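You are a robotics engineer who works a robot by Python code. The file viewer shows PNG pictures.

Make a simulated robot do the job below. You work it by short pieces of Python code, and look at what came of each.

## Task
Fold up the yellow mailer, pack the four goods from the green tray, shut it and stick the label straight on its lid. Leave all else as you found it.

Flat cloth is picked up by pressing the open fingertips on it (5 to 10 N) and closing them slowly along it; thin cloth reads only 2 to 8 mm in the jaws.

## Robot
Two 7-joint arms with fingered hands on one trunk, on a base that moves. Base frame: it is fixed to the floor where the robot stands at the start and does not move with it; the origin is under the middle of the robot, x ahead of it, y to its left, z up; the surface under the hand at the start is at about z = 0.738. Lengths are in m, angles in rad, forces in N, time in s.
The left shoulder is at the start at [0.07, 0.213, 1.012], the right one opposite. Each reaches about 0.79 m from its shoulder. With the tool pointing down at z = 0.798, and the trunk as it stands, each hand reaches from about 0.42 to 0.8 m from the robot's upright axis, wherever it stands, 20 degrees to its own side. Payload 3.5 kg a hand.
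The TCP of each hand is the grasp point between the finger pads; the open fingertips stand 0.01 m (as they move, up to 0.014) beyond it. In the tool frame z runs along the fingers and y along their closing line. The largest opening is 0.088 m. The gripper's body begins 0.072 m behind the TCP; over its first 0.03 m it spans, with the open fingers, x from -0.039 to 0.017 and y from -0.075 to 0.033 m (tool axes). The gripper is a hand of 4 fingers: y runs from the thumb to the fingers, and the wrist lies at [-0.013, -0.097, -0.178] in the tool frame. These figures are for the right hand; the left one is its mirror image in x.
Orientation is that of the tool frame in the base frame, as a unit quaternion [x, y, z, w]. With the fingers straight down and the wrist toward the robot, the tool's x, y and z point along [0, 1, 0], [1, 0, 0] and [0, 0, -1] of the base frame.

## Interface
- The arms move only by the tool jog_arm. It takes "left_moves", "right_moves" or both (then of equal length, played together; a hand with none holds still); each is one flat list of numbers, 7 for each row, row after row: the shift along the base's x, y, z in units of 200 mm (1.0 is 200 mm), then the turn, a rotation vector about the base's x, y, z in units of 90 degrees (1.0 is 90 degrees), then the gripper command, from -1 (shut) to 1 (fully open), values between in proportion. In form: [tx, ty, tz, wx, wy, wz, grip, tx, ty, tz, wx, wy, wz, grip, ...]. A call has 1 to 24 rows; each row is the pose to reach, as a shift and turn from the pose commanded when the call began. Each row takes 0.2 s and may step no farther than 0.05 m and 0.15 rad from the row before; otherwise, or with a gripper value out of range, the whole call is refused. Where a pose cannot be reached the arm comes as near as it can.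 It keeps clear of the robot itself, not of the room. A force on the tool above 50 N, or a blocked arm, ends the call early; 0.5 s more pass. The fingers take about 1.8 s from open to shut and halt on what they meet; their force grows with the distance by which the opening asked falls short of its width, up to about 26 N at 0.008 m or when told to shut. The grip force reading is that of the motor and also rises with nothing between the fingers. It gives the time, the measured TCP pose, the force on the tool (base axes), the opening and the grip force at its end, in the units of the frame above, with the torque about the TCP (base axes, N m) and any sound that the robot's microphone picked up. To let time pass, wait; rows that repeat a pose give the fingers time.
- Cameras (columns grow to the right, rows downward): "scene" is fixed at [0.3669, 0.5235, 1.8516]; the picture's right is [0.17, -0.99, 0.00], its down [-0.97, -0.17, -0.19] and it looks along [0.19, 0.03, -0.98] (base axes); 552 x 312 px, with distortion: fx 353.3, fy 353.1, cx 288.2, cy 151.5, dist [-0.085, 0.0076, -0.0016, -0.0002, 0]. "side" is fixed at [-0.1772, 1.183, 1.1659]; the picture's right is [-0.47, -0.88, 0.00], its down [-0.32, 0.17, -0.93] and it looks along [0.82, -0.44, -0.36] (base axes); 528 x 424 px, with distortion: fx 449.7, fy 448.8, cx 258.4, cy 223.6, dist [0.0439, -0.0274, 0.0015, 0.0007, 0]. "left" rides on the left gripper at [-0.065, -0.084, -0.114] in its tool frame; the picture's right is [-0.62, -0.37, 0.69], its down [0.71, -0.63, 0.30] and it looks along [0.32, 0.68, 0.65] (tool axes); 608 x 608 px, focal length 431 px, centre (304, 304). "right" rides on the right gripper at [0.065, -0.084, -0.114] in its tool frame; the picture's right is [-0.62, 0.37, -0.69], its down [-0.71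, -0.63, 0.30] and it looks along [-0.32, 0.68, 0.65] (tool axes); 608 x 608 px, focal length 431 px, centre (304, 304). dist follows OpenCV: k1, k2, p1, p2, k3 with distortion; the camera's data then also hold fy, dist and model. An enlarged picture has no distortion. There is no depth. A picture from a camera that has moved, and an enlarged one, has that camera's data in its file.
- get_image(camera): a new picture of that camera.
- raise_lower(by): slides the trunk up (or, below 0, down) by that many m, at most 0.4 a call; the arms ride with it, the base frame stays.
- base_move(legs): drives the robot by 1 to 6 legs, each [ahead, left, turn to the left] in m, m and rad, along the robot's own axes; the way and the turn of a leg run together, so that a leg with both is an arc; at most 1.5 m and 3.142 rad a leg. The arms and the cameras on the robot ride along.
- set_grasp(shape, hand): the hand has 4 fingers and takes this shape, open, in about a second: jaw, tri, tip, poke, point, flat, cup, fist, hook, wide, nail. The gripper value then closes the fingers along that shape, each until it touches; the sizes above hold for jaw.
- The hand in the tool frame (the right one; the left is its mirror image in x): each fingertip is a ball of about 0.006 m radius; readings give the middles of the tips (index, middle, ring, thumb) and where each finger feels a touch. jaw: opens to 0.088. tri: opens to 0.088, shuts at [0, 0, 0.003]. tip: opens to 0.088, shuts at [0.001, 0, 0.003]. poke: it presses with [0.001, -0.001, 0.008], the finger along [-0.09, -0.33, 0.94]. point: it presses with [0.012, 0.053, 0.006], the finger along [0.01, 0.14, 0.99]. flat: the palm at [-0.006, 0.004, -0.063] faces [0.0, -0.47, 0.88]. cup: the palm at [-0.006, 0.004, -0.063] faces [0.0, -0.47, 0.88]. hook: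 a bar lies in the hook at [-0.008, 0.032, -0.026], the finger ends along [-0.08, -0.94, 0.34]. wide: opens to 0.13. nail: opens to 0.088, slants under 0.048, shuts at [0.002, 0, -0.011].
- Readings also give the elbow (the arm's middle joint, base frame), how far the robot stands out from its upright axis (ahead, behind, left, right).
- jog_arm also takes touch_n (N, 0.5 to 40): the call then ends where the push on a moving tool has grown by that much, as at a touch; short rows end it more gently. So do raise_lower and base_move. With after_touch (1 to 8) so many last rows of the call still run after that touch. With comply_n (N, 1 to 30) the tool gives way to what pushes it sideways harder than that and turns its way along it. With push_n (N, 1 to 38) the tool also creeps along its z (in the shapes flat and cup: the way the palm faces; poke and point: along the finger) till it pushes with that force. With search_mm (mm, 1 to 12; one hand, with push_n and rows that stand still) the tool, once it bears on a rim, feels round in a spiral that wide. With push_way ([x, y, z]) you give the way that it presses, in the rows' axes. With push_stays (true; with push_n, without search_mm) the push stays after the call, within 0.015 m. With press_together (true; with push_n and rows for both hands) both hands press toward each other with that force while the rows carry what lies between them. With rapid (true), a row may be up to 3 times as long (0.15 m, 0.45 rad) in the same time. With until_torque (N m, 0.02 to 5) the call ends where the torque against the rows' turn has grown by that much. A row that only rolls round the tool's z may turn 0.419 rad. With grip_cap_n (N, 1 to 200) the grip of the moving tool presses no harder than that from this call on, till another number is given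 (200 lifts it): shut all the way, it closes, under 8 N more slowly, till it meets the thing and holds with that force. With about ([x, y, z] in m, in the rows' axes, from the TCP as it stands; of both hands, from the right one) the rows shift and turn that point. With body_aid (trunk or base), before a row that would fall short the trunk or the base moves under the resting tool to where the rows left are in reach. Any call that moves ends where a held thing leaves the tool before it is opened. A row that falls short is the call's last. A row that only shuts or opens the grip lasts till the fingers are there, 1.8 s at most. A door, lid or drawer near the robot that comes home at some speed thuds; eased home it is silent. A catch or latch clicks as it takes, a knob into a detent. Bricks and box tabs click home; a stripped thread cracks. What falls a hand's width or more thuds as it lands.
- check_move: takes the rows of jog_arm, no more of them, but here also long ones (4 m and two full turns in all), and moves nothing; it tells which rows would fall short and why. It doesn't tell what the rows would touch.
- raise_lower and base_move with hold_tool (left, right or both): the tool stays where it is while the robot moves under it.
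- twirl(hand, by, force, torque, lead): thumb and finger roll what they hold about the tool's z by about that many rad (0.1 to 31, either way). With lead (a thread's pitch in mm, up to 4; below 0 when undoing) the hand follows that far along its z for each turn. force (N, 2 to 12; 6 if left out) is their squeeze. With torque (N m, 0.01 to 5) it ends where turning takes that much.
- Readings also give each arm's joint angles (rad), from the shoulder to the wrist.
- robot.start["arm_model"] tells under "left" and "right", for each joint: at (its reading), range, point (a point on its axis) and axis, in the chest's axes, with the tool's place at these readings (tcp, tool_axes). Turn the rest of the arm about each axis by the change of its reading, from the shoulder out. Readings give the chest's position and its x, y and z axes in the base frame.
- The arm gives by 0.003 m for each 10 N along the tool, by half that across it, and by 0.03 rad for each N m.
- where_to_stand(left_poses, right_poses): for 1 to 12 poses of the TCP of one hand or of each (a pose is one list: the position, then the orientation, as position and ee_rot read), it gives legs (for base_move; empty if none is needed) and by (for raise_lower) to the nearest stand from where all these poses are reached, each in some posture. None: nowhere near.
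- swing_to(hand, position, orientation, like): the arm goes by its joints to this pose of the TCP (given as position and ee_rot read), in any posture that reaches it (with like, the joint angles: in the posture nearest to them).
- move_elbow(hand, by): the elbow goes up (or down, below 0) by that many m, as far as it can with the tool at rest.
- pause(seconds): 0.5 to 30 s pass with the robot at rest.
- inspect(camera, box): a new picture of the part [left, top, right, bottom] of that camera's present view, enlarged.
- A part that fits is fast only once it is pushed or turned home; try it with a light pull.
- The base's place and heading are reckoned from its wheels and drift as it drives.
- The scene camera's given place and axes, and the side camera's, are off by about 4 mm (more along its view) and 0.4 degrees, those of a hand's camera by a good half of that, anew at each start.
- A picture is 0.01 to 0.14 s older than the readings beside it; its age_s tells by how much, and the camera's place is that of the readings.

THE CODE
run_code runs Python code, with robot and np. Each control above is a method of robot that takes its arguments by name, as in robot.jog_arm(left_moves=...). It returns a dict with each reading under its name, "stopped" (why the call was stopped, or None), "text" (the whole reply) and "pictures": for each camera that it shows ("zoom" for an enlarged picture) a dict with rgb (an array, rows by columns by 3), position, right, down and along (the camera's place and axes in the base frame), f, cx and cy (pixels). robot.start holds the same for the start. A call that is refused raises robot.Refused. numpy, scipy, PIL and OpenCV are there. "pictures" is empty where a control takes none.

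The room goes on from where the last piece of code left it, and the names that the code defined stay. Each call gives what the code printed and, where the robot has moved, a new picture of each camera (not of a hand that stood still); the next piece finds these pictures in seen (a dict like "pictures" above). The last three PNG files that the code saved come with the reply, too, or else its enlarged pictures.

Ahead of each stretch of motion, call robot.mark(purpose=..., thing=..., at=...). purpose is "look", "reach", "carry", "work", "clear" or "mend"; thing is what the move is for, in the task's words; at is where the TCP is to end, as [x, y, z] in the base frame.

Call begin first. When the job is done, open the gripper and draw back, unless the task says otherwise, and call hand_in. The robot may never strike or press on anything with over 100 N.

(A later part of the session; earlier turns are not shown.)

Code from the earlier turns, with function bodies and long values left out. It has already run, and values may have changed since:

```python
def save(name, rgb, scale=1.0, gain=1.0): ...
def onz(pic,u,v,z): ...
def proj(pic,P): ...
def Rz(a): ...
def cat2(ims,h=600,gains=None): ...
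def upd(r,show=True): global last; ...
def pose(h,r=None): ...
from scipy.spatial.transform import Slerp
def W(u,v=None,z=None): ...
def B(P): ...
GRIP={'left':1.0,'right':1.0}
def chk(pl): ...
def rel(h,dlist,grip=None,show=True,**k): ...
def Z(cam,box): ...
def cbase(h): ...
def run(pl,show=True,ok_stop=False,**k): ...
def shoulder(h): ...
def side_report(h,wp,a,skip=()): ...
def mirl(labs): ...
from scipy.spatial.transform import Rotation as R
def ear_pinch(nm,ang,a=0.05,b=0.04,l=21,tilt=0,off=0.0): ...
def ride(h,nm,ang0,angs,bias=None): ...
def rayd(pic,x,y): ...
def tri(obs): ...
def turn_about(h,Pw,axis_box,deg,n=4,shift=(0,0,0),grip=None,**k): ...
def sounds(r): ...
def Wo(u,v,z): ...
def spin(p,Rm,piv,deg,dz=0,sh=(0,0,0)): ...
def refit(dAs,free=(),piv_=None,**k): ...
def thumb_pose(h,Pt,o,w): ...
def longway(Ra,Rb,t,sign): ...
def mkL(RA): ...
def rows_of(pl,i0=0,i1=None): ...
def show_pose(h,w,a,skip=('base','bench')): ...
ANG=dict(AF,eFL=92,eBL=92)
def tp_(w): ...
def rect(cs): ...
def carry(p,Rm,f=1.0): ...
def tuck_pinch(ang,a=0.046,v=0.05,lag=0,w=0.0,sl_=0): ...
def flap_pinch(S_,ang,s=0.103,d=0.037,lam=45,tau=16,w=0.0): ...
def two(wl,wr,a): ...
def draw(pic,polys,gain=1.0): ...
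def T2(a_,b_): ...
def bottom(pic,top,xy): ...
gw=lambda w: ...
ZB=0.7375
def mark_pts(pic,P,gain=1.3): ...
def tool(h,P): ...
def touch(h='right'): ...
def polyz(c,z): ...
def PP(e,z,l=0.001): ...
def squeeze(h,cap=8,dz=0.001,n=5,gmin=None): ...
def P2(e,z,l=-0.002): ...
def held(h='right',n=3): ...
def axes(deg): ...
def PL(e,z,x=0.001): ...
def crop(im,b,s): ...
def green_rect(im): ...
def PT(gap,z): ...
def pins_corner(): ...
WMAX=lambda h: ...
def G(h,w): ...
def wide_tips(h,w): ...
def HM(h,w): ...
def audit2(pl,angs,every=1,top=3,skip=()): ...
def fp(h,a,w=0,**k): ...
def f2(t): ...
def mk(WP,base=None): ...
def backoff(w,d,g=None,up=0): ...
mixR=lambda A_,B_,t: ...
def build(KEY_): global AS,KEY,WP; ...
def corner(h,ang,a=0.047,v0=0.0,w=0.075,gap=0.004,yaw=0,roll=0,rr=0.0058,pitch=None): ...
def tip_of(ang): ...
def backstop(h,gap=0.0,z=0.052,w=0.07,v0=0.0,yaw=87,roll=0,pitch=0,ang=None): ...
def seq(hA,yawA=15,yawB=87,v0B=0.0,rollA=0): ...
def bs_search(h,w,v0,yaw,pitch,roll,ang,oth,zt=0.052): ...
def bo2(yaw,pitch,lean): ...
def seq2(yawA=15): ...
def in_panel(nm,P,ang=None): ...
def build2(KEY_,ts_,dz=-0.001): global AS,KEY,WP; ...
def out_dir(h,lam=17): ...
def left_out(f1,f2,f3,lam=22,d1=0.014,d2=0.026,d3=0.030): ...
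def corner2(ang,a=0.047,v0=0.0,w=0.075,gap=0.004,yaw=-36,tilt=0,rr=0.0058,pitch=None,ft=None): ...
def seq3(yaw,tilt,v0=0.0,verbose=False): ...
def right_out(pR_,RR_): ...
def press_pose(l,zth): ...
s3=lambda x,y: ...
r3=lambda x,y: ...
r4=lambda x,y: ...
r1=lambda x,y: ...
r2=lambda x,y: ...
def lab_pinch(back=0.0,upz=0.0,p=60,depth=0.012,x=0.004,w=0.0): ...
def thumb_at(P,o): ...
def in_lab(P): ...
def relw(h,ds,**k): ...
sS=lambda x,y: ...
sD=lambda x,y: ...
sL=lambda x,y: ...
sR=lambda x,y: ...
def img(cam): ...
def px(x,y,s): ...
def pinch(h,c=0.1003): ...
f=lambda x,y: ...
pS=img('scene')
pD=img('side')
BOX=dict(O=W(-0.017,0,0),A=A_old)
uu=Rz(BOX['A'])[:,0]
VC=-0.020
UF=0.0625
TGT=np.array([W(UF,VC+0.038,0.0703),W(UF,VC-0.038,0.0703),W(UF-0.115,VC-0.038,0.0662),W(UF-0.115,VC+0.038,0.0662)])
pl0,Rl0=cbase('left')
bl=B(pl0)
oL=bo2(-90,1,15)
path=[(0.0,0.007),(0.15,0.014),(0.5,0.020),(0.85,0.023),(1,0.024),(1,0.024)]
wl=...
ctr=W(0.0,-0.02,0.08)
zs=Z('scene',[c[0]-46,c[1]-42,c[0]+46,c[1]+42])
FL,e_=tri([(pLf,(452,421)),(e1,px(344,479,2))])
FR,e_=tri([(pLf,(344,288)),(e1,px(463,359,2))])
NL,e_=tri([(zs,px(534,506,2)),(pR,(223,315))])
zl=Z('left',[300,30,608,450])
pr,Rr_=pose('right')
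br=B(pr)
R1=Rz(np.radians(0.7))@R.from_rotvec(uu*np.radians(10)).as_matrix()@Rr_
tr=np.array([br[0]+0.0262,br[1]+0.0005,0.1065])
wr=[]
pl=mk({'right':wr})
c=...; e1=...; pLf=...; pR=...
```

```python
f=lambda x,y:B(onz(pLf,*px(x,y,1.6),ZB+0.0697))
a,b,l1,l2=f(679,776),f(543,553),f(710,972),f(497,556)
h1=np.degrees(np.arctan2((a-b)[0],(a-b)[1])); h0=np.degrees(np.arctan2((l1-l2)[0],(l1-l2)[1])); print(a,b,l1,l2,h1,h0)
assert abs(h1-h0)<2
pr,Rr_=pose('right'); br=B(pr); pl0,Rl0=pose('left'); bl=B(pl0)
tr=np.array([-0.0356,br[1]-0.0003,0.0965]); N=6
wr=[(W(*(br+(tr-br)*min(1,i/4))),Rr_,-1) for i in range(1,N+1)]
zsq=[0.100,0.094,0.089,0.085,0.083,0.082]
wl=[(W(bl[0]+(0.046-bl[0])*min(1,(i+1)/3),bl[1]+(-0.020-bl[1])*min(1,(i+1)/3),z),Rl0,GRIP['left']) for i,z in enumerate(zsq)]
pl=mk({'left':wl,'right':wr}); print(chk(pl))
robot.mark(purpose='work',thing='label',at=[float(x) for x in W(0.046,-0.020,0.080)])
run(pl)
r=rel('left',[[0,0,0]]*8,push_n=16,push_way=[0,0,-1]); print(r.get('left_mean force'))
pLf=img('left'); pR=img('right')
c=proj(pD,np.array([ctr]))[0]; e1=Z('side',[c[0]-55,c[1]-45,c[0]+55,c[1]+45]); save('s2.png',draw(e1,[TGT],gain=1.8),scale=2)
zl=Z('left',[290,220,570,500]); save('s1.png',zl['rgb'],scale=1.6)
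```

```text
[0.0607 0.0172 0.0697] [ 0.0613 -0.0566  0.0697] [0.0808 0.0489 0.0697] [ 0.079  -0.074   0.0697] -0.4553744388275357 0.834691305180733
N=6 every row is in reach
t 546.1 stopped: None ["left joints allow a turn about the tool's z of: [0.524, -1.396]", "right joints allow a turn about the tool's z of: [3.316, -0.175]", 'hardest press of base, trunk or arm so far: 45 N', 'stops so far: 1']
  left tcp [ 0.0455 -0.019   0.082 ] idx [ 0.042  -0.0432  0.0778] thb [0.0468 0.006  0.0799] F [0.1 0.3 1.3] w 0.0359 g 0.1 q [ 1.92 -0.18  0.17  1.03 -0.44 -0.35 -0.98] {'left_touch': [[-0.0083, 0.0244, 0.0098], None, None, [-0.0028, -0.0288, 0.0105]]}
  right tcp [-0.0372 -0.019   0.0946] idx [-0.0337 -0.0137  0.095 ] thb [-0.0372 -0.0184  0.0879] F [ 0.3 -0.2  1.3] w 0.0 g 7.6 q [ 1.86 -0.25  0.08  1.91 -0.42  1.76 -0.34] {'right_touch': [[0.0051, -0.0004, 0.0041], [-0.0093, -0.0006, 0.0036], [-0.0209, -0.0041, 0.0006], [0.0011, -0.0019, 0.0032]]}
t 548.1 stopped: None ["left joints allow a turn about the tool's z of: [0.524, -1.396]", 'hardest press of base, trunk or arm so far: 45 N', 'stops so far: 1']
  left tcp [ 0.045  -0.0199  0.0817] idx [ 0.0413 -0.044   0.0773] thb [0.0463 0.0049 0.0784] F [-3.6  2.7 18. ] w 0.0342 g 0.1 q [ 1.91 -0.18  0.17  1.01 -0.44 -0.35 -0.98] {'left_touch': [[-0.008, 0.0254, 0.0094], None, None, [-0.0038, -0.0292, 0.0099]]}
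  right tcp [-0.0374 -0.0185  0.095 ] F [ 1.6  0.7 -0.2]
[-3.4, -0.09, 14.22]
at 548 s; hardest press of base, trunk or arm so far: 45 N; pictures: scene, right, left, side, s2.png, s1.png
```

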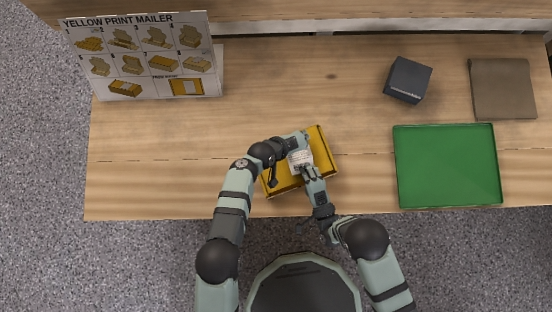

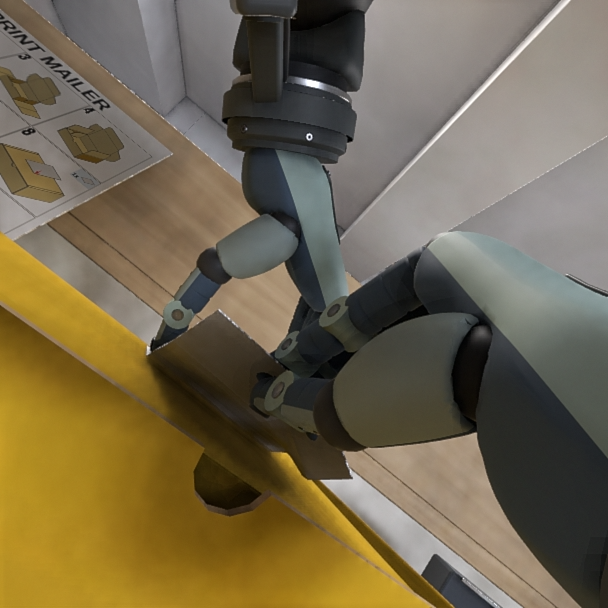

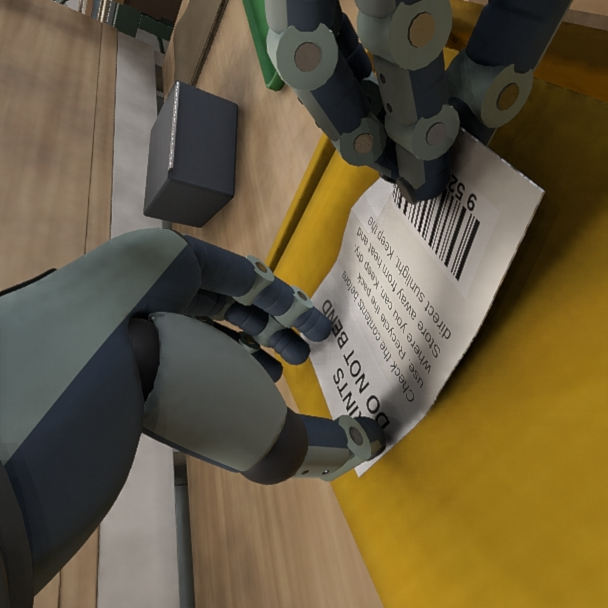

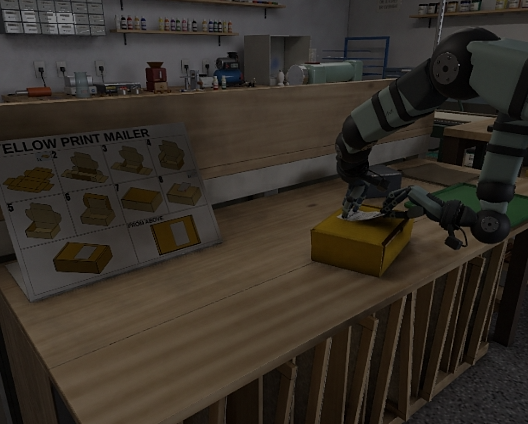

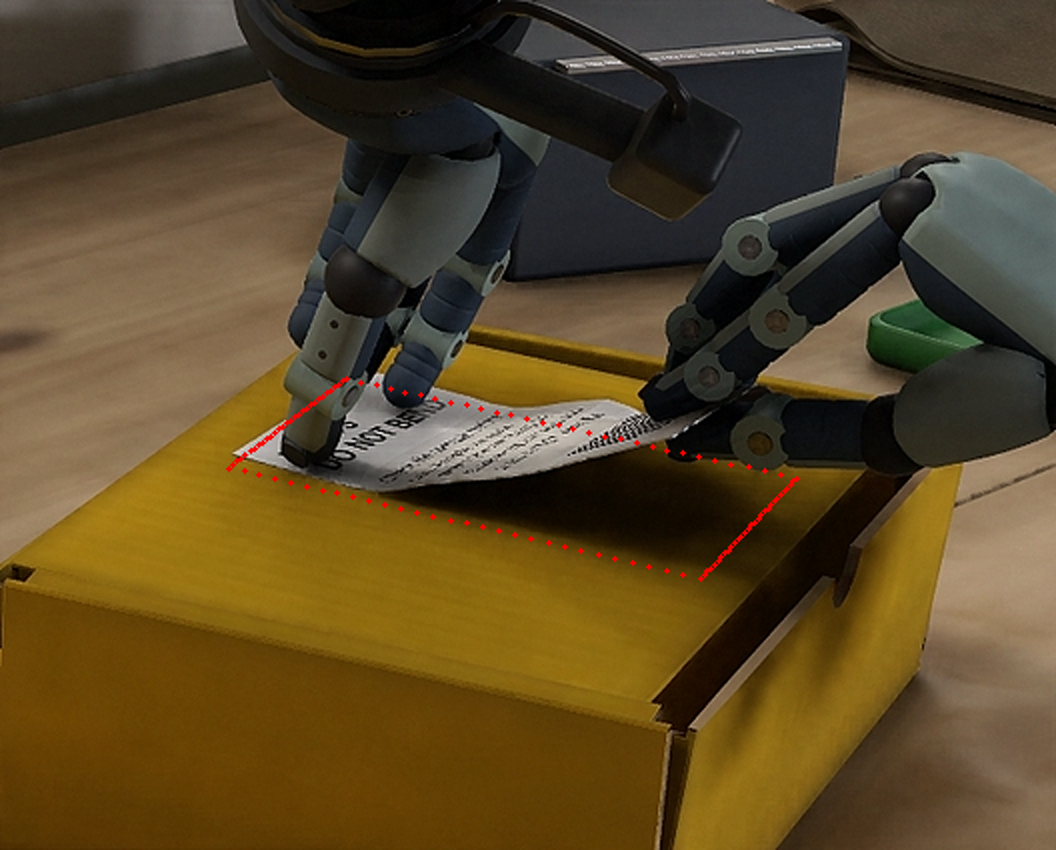

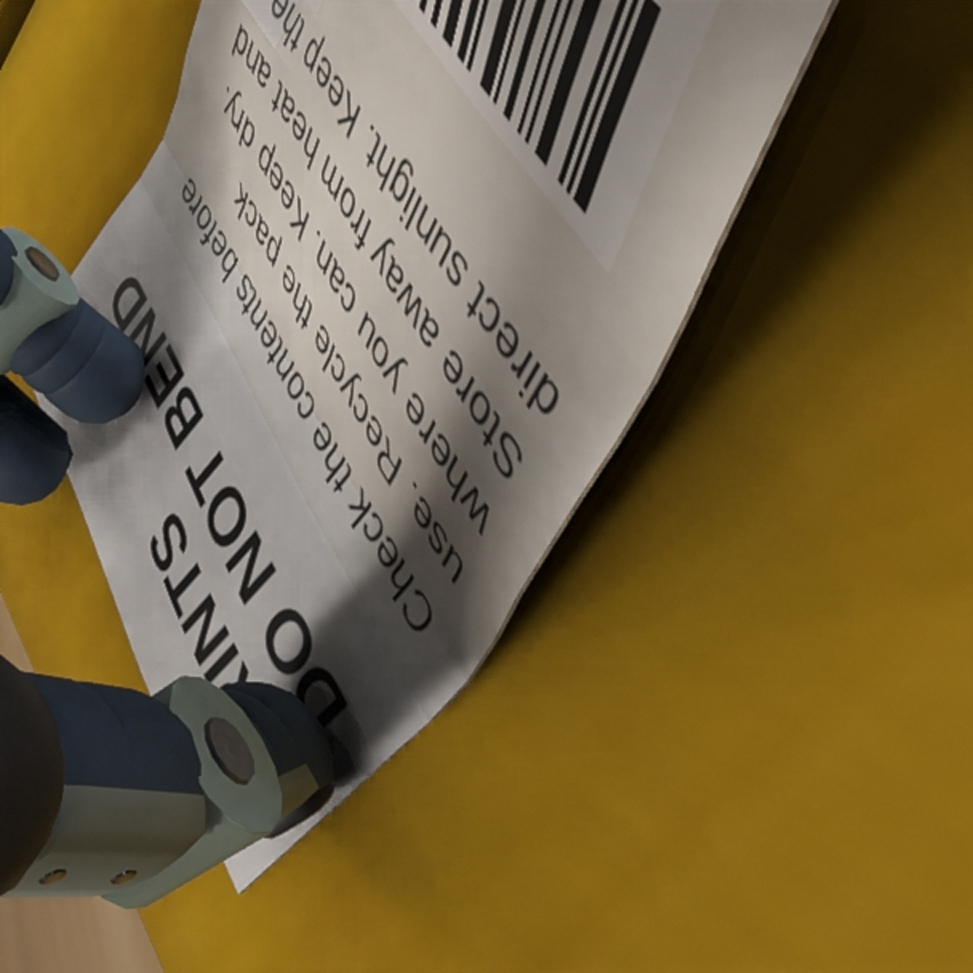

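```python
f=lambda x,y:B(onz(zl,*px(x,y,1.6),ZB+0.0705))
a,b,c_,d1,d2=f(241,891),f(45,425),f(470,680),f(75,275),f(143,175)
h1=np.degrees(np.arctan2((a-b)[0],(a-b)[1])); h2=np.degrees(np.arctan2((a-c_)[1],(a-c_)[0]))
l1,l2=f(163,972),f(2,595); h0=np.degrees(np.arctan2((l1-l2)[0],(l1-l2)[1]))
print(a,b,c_,d1,d2,h1,h2,'lid',l1,l2,h0)
FL,e_=tri([(zl,px(241,891,1.6)),(e1,px(232,455,2))]); print('FL',B(FL),e_)
K,e_=tri([(zl,px(470,680,1.6)),(e1,px(381,491,2))]); print('K',B(K),e_)
NL,e_=tri([(pLf,(544,191)),(pR,(220,310))]); print('NL',B(NL),e_)
c=proj(pS,np.array([ctr]))[0]; zs=Z('scene',[c[0]-46,c[1]-42,c[0]+46,c[1]+42]); save('s1.png',draw(zs,[TGT]),scale=2)
print(last['right_fingertips'])
```

```text
[0.0627 0.0083 0.0705] [ 0.0572 -0.0541  0.0705] [0.0251 0.0126 0.0705] [ 0.04   -0.0635  0.0705] [ 0.0227 -0.061   0.0705] 5.072879227871302 -6.54738923186478 lid [0.0791 0.0072 0.0705] [ 0.0787 -0.0449  0.0705] 0.43301983252374765
FL [0.0658 0.0068 0.0686] 0.000720454844558777
K [0.0261 0.012  0.0694] 0.0002054322270800787
NL [-0.0438  0.0193  0.0995] 0.0004158112143261175
[[0.0054, 0.0016, 0.0029], [-0.0087, 0.0028, 0.0023], [-0.0234, -0.0025, 0.0009], [-0.0001, -0.0058, 0.0034]]
at 548 s; hardest press of base, trunk or arm so far: 45 N; pictures: s1.png
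```

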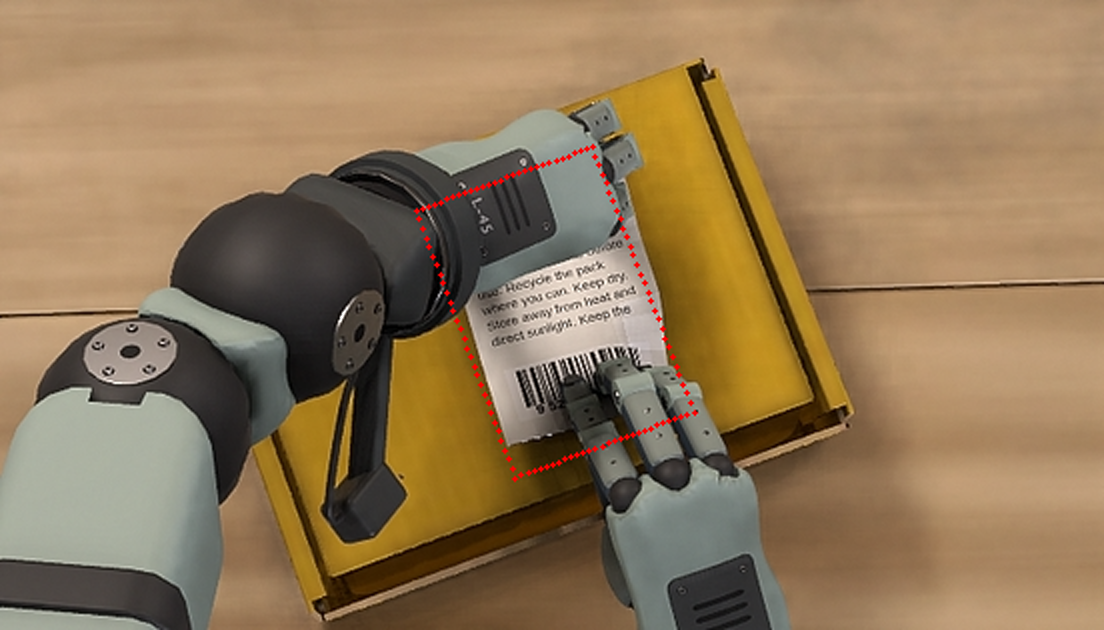

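```python
pr,Rr_=pose('right'); br=B(pr); pl0,Rl0=cbase('left'); bl=B(pl0); print(bl,B(pose('left')[0]), np.array(last['left_contact_force']))
rv=np.radians(-4)*uu+np.radians(4.6)*np.array([0,0,1.0])
N=7
wl=[(pl0+np.array([0,0,dz]),Rl0,GRIP['left']) for dz in (0.006,0.013,0.019,0.021,0.021,0.021,0.021)]
wr=[(pr,R.from_rotvec(rv*s_).as_matrix()@Rr_,-1) for s_ in (0,0,0,0.25,0.55,0.85,1)]
pl=mk({'left':wl,'right':wr},base={'left':(pl0,Rl0)}); print(chk(pl))
robot.mark(purpose='mend',thing='label',at=[float(x) for x in pr])
run(pl,ok_stop=True)
pLf=img('left'); pR=img('right')
c=proj(pD,np.array([ctr]))[0]; e1=Z('side',[c[0]-55,c[1]-45,c[0]+55,c[1]+45]); save('s2.png',draw(e1,[TGT],gain=1.8),scale=2)
zl=Z('left',[280,170,608,500]); save('s1.png',draw(zl,[TGT]),scale=1.6); print(last['right_fingertips'])
```

```text
[ 0.0468 -0.0213  0.0727] [ 0.045  -0.0199  0.0817] [-4.5  0.5 18. ]
N=7 every row is in reach
t 549.9 stopped: None ["left joints allow a turn about the tool's z of: [0.524, -1.396]", "right joints allow a turn about the tool's z of: [3.316, 0.0]", 'hardest press of base, trunk or arm so far: 45 N', 'stops so far: 1']
  left tcp [ 0.0447 -0.0185  0.0943] idx [ 0.041  -0.0426  0.0899] thb [0.0459 0.0063 0.0911] F [-0.3 -0.1  0.5] w 0.0352 g 0.1 q [ 1.96 -0.18  0.17  1.04 -0.44 -0.36 -0.97] {}
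  right tcp [-0.0364 -0.0182  0.0959] idx [-0.0334 -0.0126  0.096 ] thb [-0.0363 -0.0181  0.0892] F [-0.  -0.2 -0.2] w 0.0 g 8.1 q [ 1.88 -0.34 -0.01  1.91 -0.32  1.74 -0.18] {'right_touch': [[0.0048, -0.001, 0.0038], [-0.0087, -0.0006, 0.004], [-0.0198, -0.0047, -0.0004], [0.0008, -0.0019, 0.0028]]}
[[0.0054, 0.0016, 0.0029], [-0.0087, 0.0028, 0.0023], [-0.0231, -0.0017, -0.0002], [-0.0001, -0.0058, 0.0034]]
at 550 s; hardest press of base, trunk or arm so far: 45 N; pictures: scene, right, left, side, s2.png, s1.png
```

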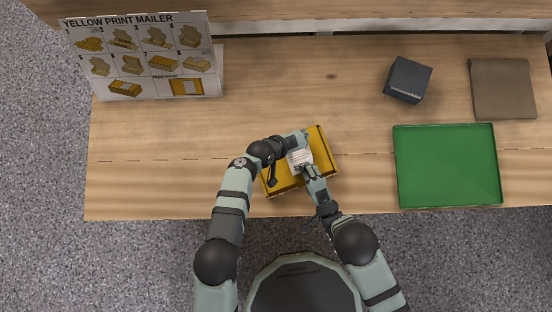

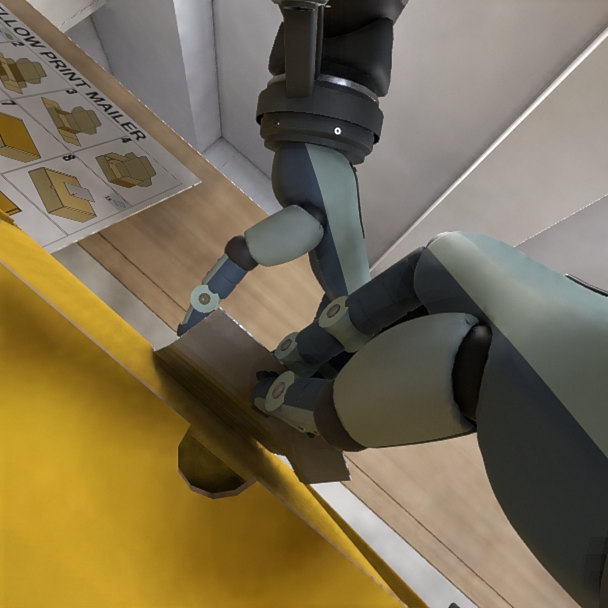

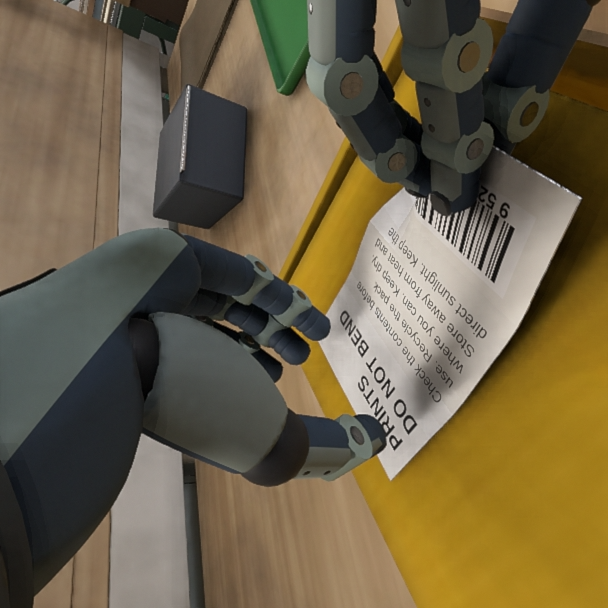

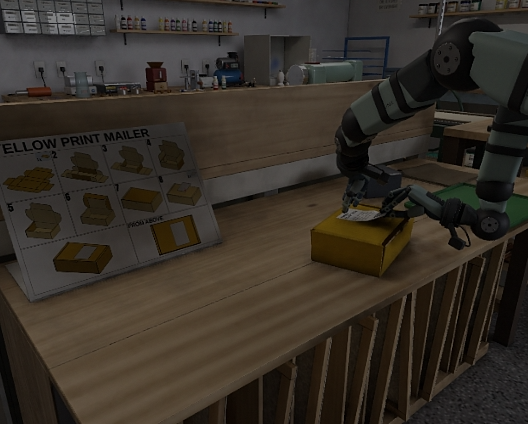

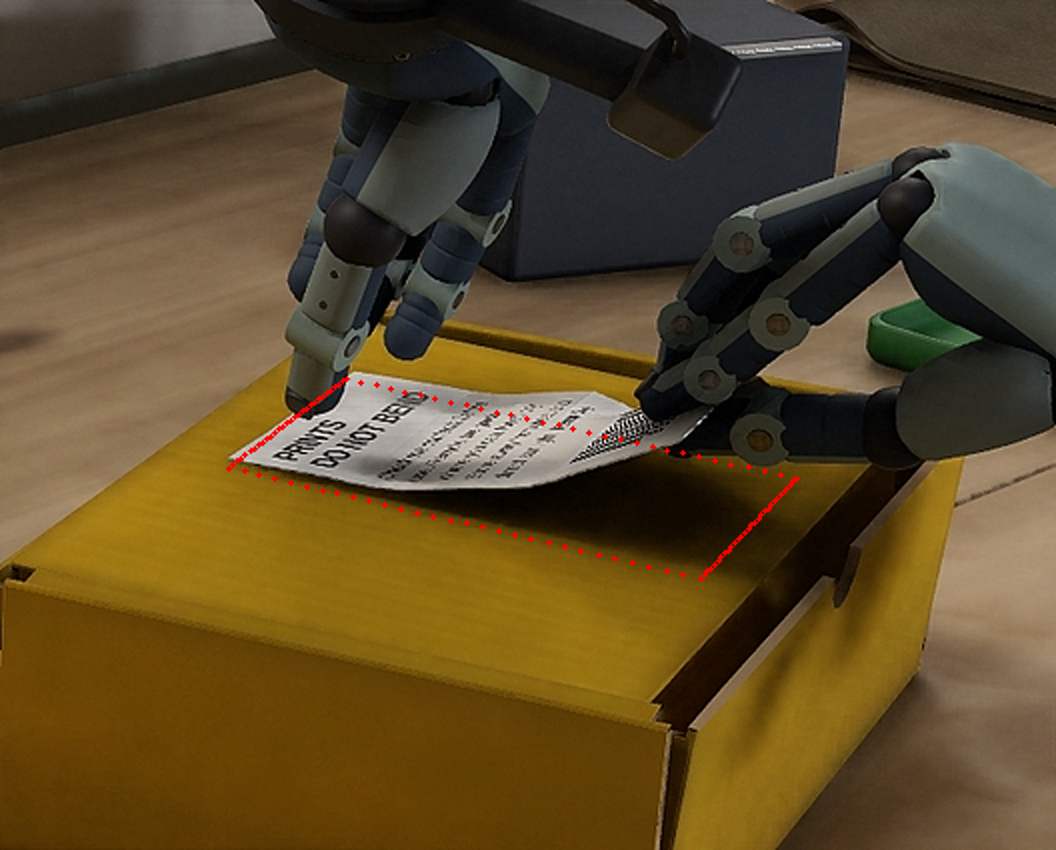

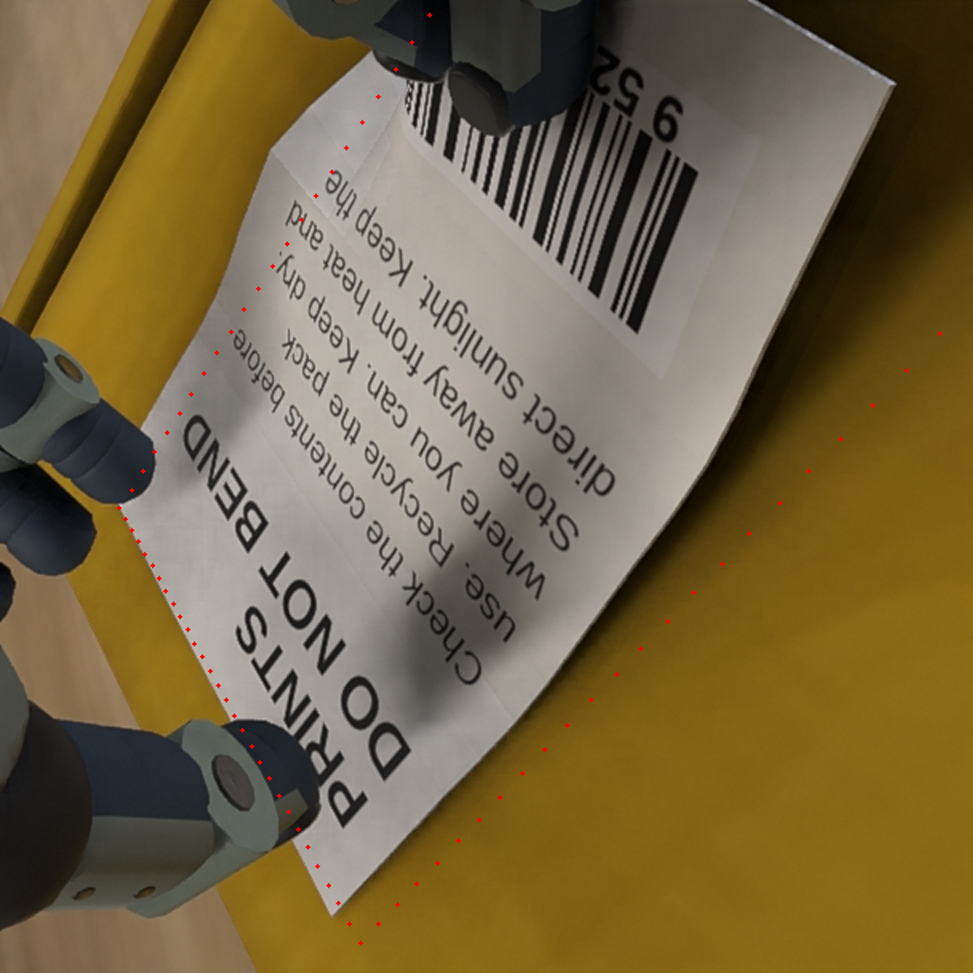

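```python
f=lambda x,y:B(onz(zl,*px(x,y,1.6),ZB+0.0700))
a,b,c_=f(333,915),f(119,508),f(514,722)
h1=np.degrees(np.arctan2((a-b)[0],(a-b)[1])); h2=np.degrees(np.arctan2((a-c_)[1],(a-c_)[0]))
l1,l2=f(257,972),f(70,585); h0=np.degrees(np.arctan2((l1-l2)[0],(l1-l2)[1]))
print(a,b,c_,h1,h2,'lid',l1,l2,h0)
FL,e_=tri([(zl,px(333,915,1.6)),(e1,px(228,459,2))]); print('FL',B(FL),e_)
K,e_=tri([(zl,px(540,692,1.6)),(e1,px(404,491,2))]); print('K',B(K),e_)
NL,e_=tri([(pLf,(581,198)),(pR,(219,308))]); print('NL',B(NL),e_)
z1=Z('right',[85,125,185,225]); z2=Z('side',[140,165,228,265]); z3=Z('scene',[160,45,230,103])
save('s1.png',cat2([z1,z2],h=700,gains=[1.3,2.5])); save('s2.png',z3['rgb'],scale=2)
z4=Z('left',[130,70,290,240]); save('s3.png',z4['rgb'],scale=1.4,gain=1.5)
```

```text
[0.0645 0.0131 0.07  ] [ 0.0629 -0.0584  0.07  ] [0.0272 0.0141 0.07  ] 1.2613370866929141 -1.4906833675969835 lid [0.0813 0.0105 0.07  ] [ 0.0814 -0.0592  0.07  ] -0.051422877929919196
FL [0.0645 0.0131 0.0703] 0.0002329735801175064
K [0.0202 0.0152 0.0722] 0.0007103641348878649
NL [-0.0442  0.0176  0.0964] 0.00013691264683293985
at 550 s; hardest press of base, trunk or arm so far: 45 N; pictures: s1.png, s2.png, s3.png
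```

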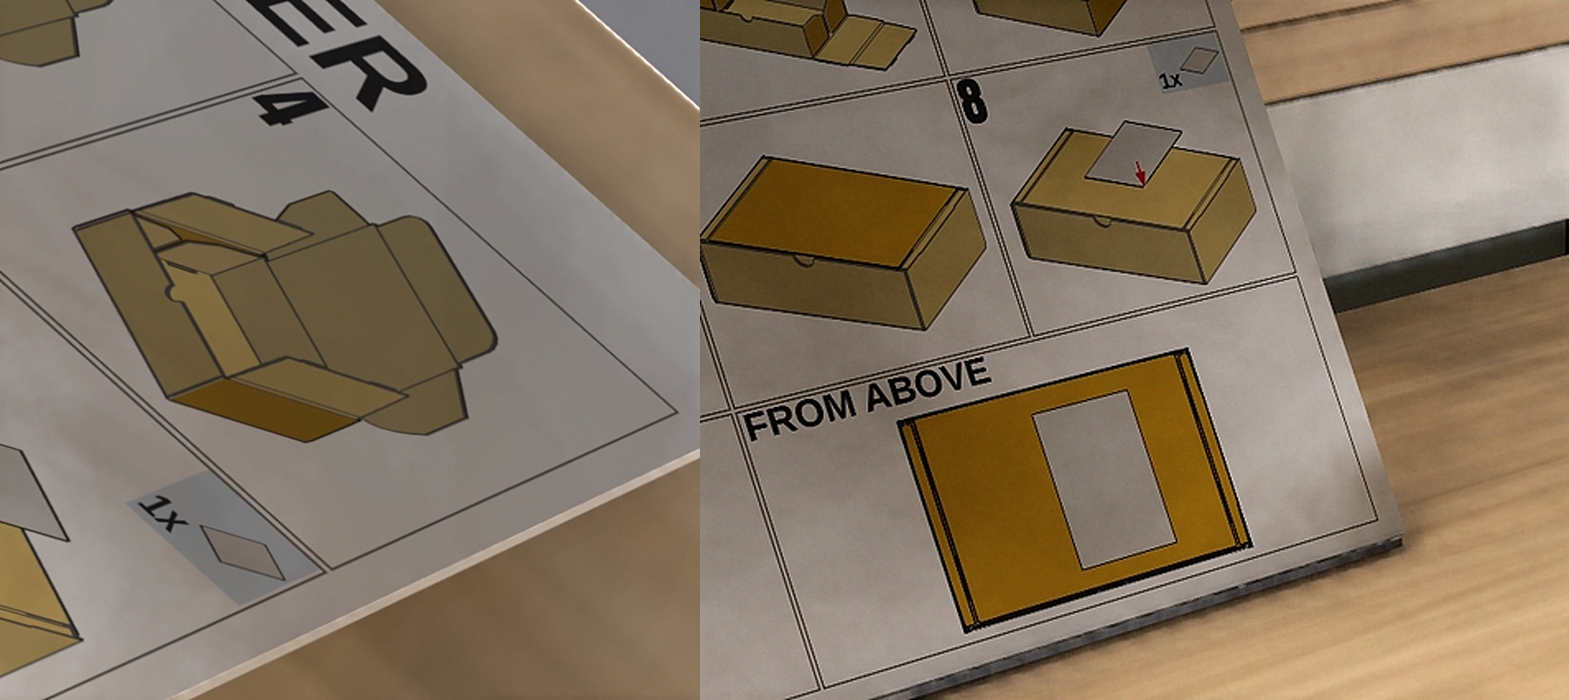

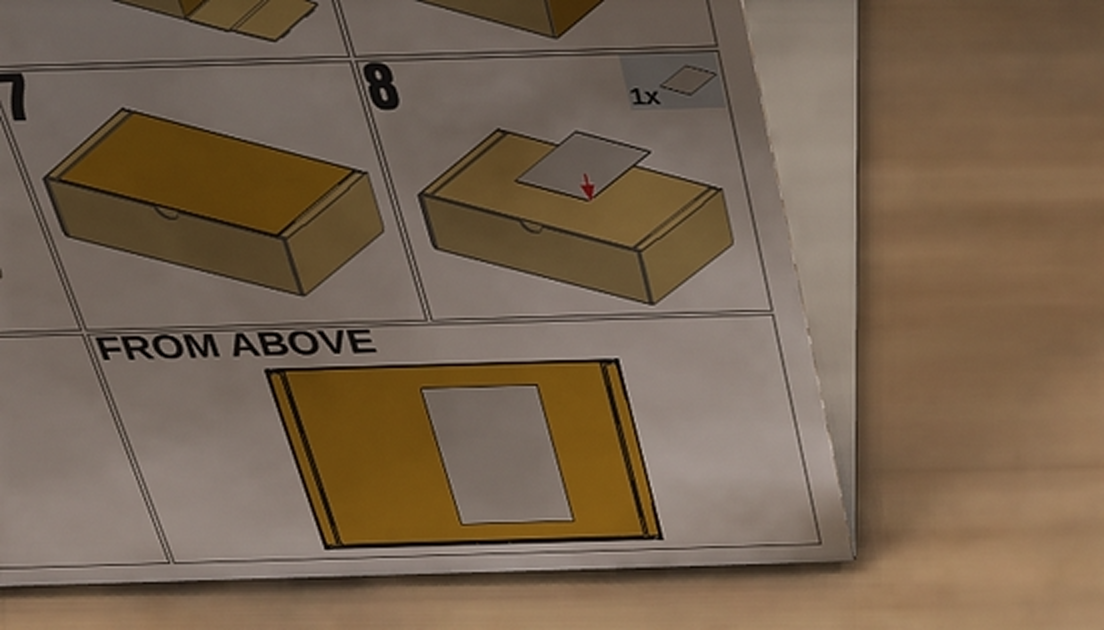

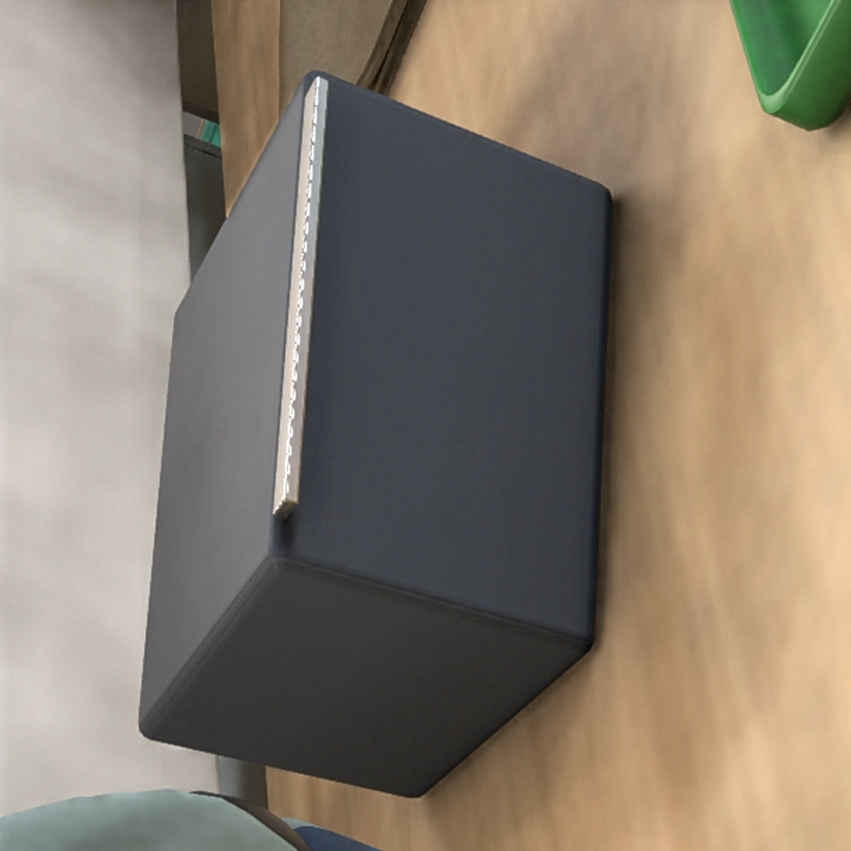

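```python
pr,Rr_=pose('right'); br=B(pr); pl0,Rl0=pose('left'); bl=B(pl0)
g0=G('left',0.003)
wr=[(pr,Rz(np.radians(1.7*s_))@Rr_,-1) for s_ in (0.4,0.8,1,1,1,1,1)]
wl=[(W(bl[0]+0.001*min(1,(i+1)/3),bl[1]+(-0.0225-bl[1])*min(1,(i+1)/3),z),Rl0,g0) for i,z in enumerate((0.094,0.093,0.091,0.089,0.086,0.083,0.0815))]
pl=mk({'left':wl,'right':wr}); print(chk(pl))
robot.mark(purpose='work',thing='label',at=[float(x) for x in W(0.046,-0.0225,0.080)])
run(pl)
zl=Z('left',[280,170,608,500]); save('s1.png',draw(zl,[TGT]),scale=1.6); print(last['right_fingertips'])
c=proj(pD,np.array([ctr]))[0]; e1=Z('side',[c[0]-55,c[1]-45,c[0]+55,c[1]+45]); save('s2.png',draw(e1,[TGT],gain=1.8),scale=2)
```

```text
N=7 every row is in reach
t 551.8 stopped: None ["left joints allow a turn about the tool's z of: [0.524, -1.396]", "right joints allow a turn about the tool's z of: [3.316, 0.0]", 'hardest press of base, trunk or arm so far: 45 N', 'stops so far: 1']
  left tcp [ 0.0466 -0.0233  0.081 ] idx [ 0.0425 -0.0292  0.0764] thb [ 0.0467 -0.0153  0.0791] F [1.4 0.1 3.4] w 0.0032 g 0.0 q [ 1.91 -0.19  0.17  1.   -0.44 -0.36 -0.97] {'left_touch': [[-0.0077, 0.0072, 0.0106], None, None, None]}
  right tcp [-0.036  -0.0179  0.0956] idx [-0.0334 -0.013   0.0975] thb [-0.036  -0.0179  0.0889] F [-0.9 -0.2  0.7] w 0.0 g 8.5 q [ 1.88 -0.36 -0.03  1.92 -0.25  1.74 -0.09] {'right_touch': [[0.0052, -0.0009, 0.0039], [-0.0087, -0.0011, 0.004], [-0.0205, -0.0058, -0.0002], [0.0, -0.0017, 0.0023]]}
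[[0.0047, 0.0031, 0.0017], [-0.0087, 0.0028, 0.0023], [-0.0231, -0.0017, -0.0002], [-0.0001, -0.0058, 0.0034]]
at 552 s; hardest press of base, trunk or arm so far: 45 N; pictures: scene, left, side, s1.png, s2.png
```

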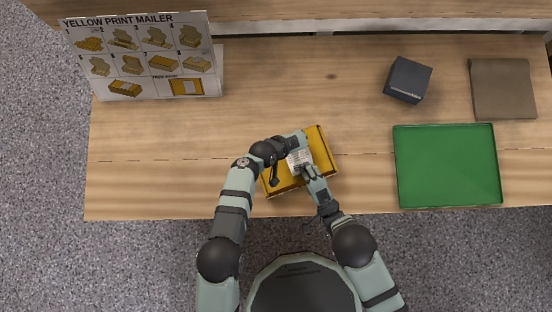

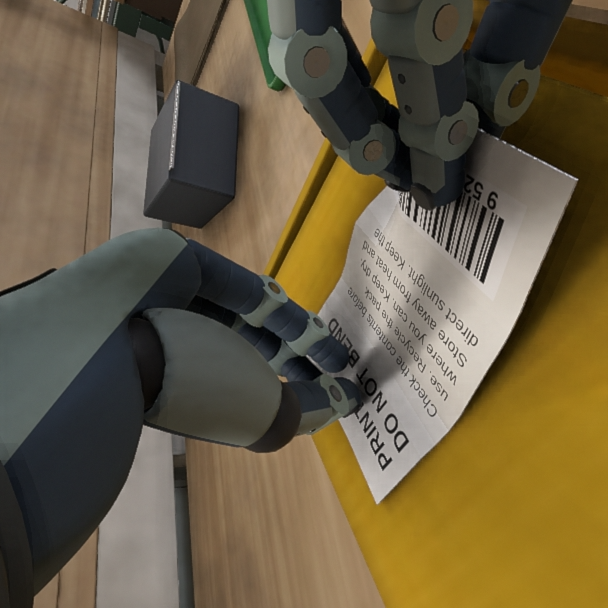

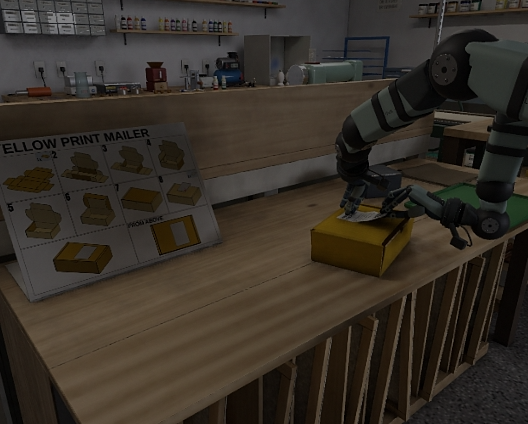

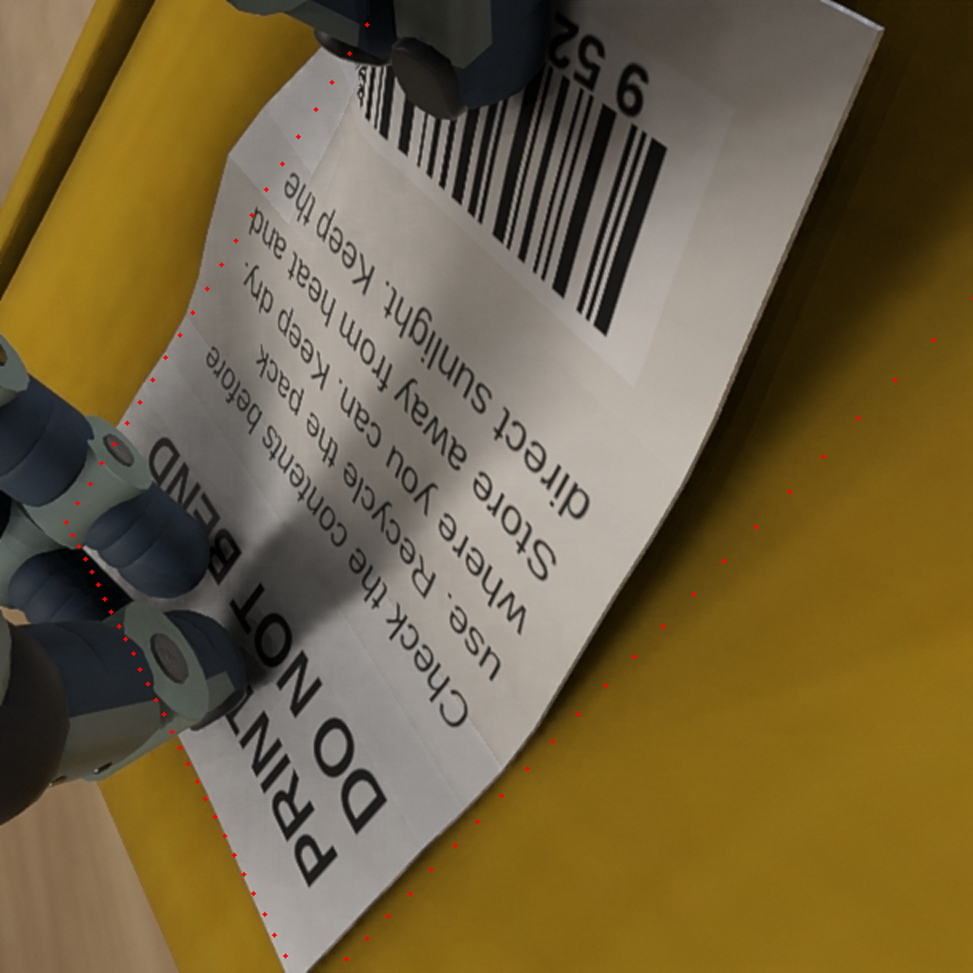

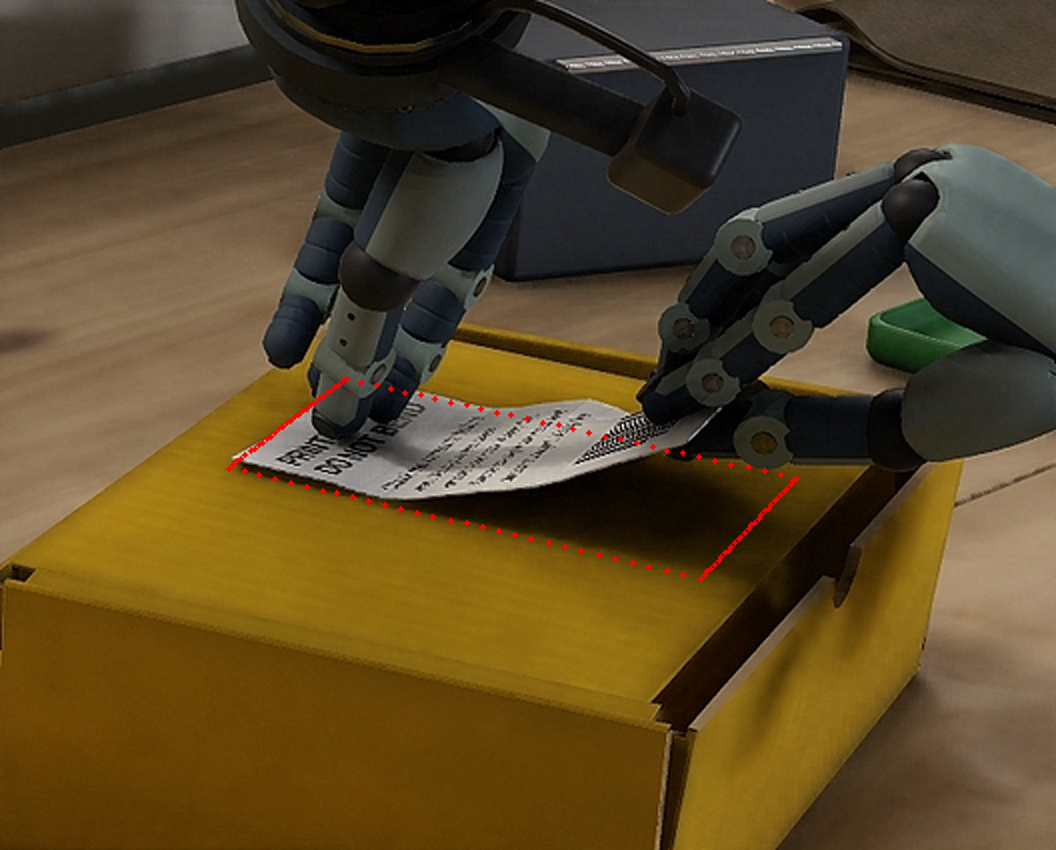

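```python
pLf=img('left')
FL,e_=tri([(pLf,(378,504)),(e1,px(233,459,2))]); print('FL',B(FL),e_)
K,e_=tri([(zl,px(505,768,1.6)),(e1,px(390,498,2))]); print('K',B(K),e_)
f=lambda x,y:B(onz(zl,*px(x,y,1.6),ZB+0.0705))
a,b=f(288,965),f(88,553); l1,l2=f(180,972),f(101,785)
print(a,b,np.degrees(np.arctan2((a-b)[0],(a-b)[1])),np.degrees(np.arctan2((l1-l2)[0],(l1-l2)[1])))
robot.mark(purpose='work',thing='label',at=[float(x) for x in W(0.046,-0.0225,0.079)])
r=rel('left',[[0,0,0]]*7,push_n=15,push_way=[0,0,-1]); print(r.get('left_mean force')); print([l for l in r['text'].split('\n') if 'sound' in l or 'hear' in l])
zl=Z('left',[280,180,608,510]); save('s1.png',draw(zl,[TGT]),scale=1.6)
c=proj(pD,np.array([ctr]))[0]; e1=Z('side',[c[0]-55,c[1]-45,c[0]+55,c[1]+45]); save('s2.png',draw(e1,[TGT],gain=1.8),scale=2)
```

```text
FL [0.062  0.0165 0.0718] 0.0002490620138857775
K [0.0227 0.0174 0.0707] 0.000711482874876365
[0.0625 0.0138 0.0705] [ 0.0611 -0.0499  0.0705] 1.3133553910887001 1.2458669187497726
t 553.7 stopped: None ["left joints allow a turn about the tool's z of: [0.524, -1.396]", 'hardest press of base, trunk or arm so far: 45 N', 'stops so far: 1']
  left tcp [ 0.0463 -0.0258  0.0809] idx [ 0.0426 -0.0311  0.0773] thb [ 0.0474 -0.0184  0.0771] F [-2.1  2.5 15.9] w 0.0017 g 0.1 q [ 1.9  -0.18  0.17  0.99 -0.44 -0.36 -0.98] {'left_touch': [[-0.0082, 0.0064, 0.0093], None, None, [-0.0025, -0.0099, 0.0099]]}
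  right tcp [-0.0362 -0.0177  0.0958] F [ 1.1 -0.8  0.7]
[-0.96, 0.2, 13.29]
[]
at 554 s; hardest press of base, trunk or arm so far: 45 N; pictures: scene, side, s1.png, s2.png
```

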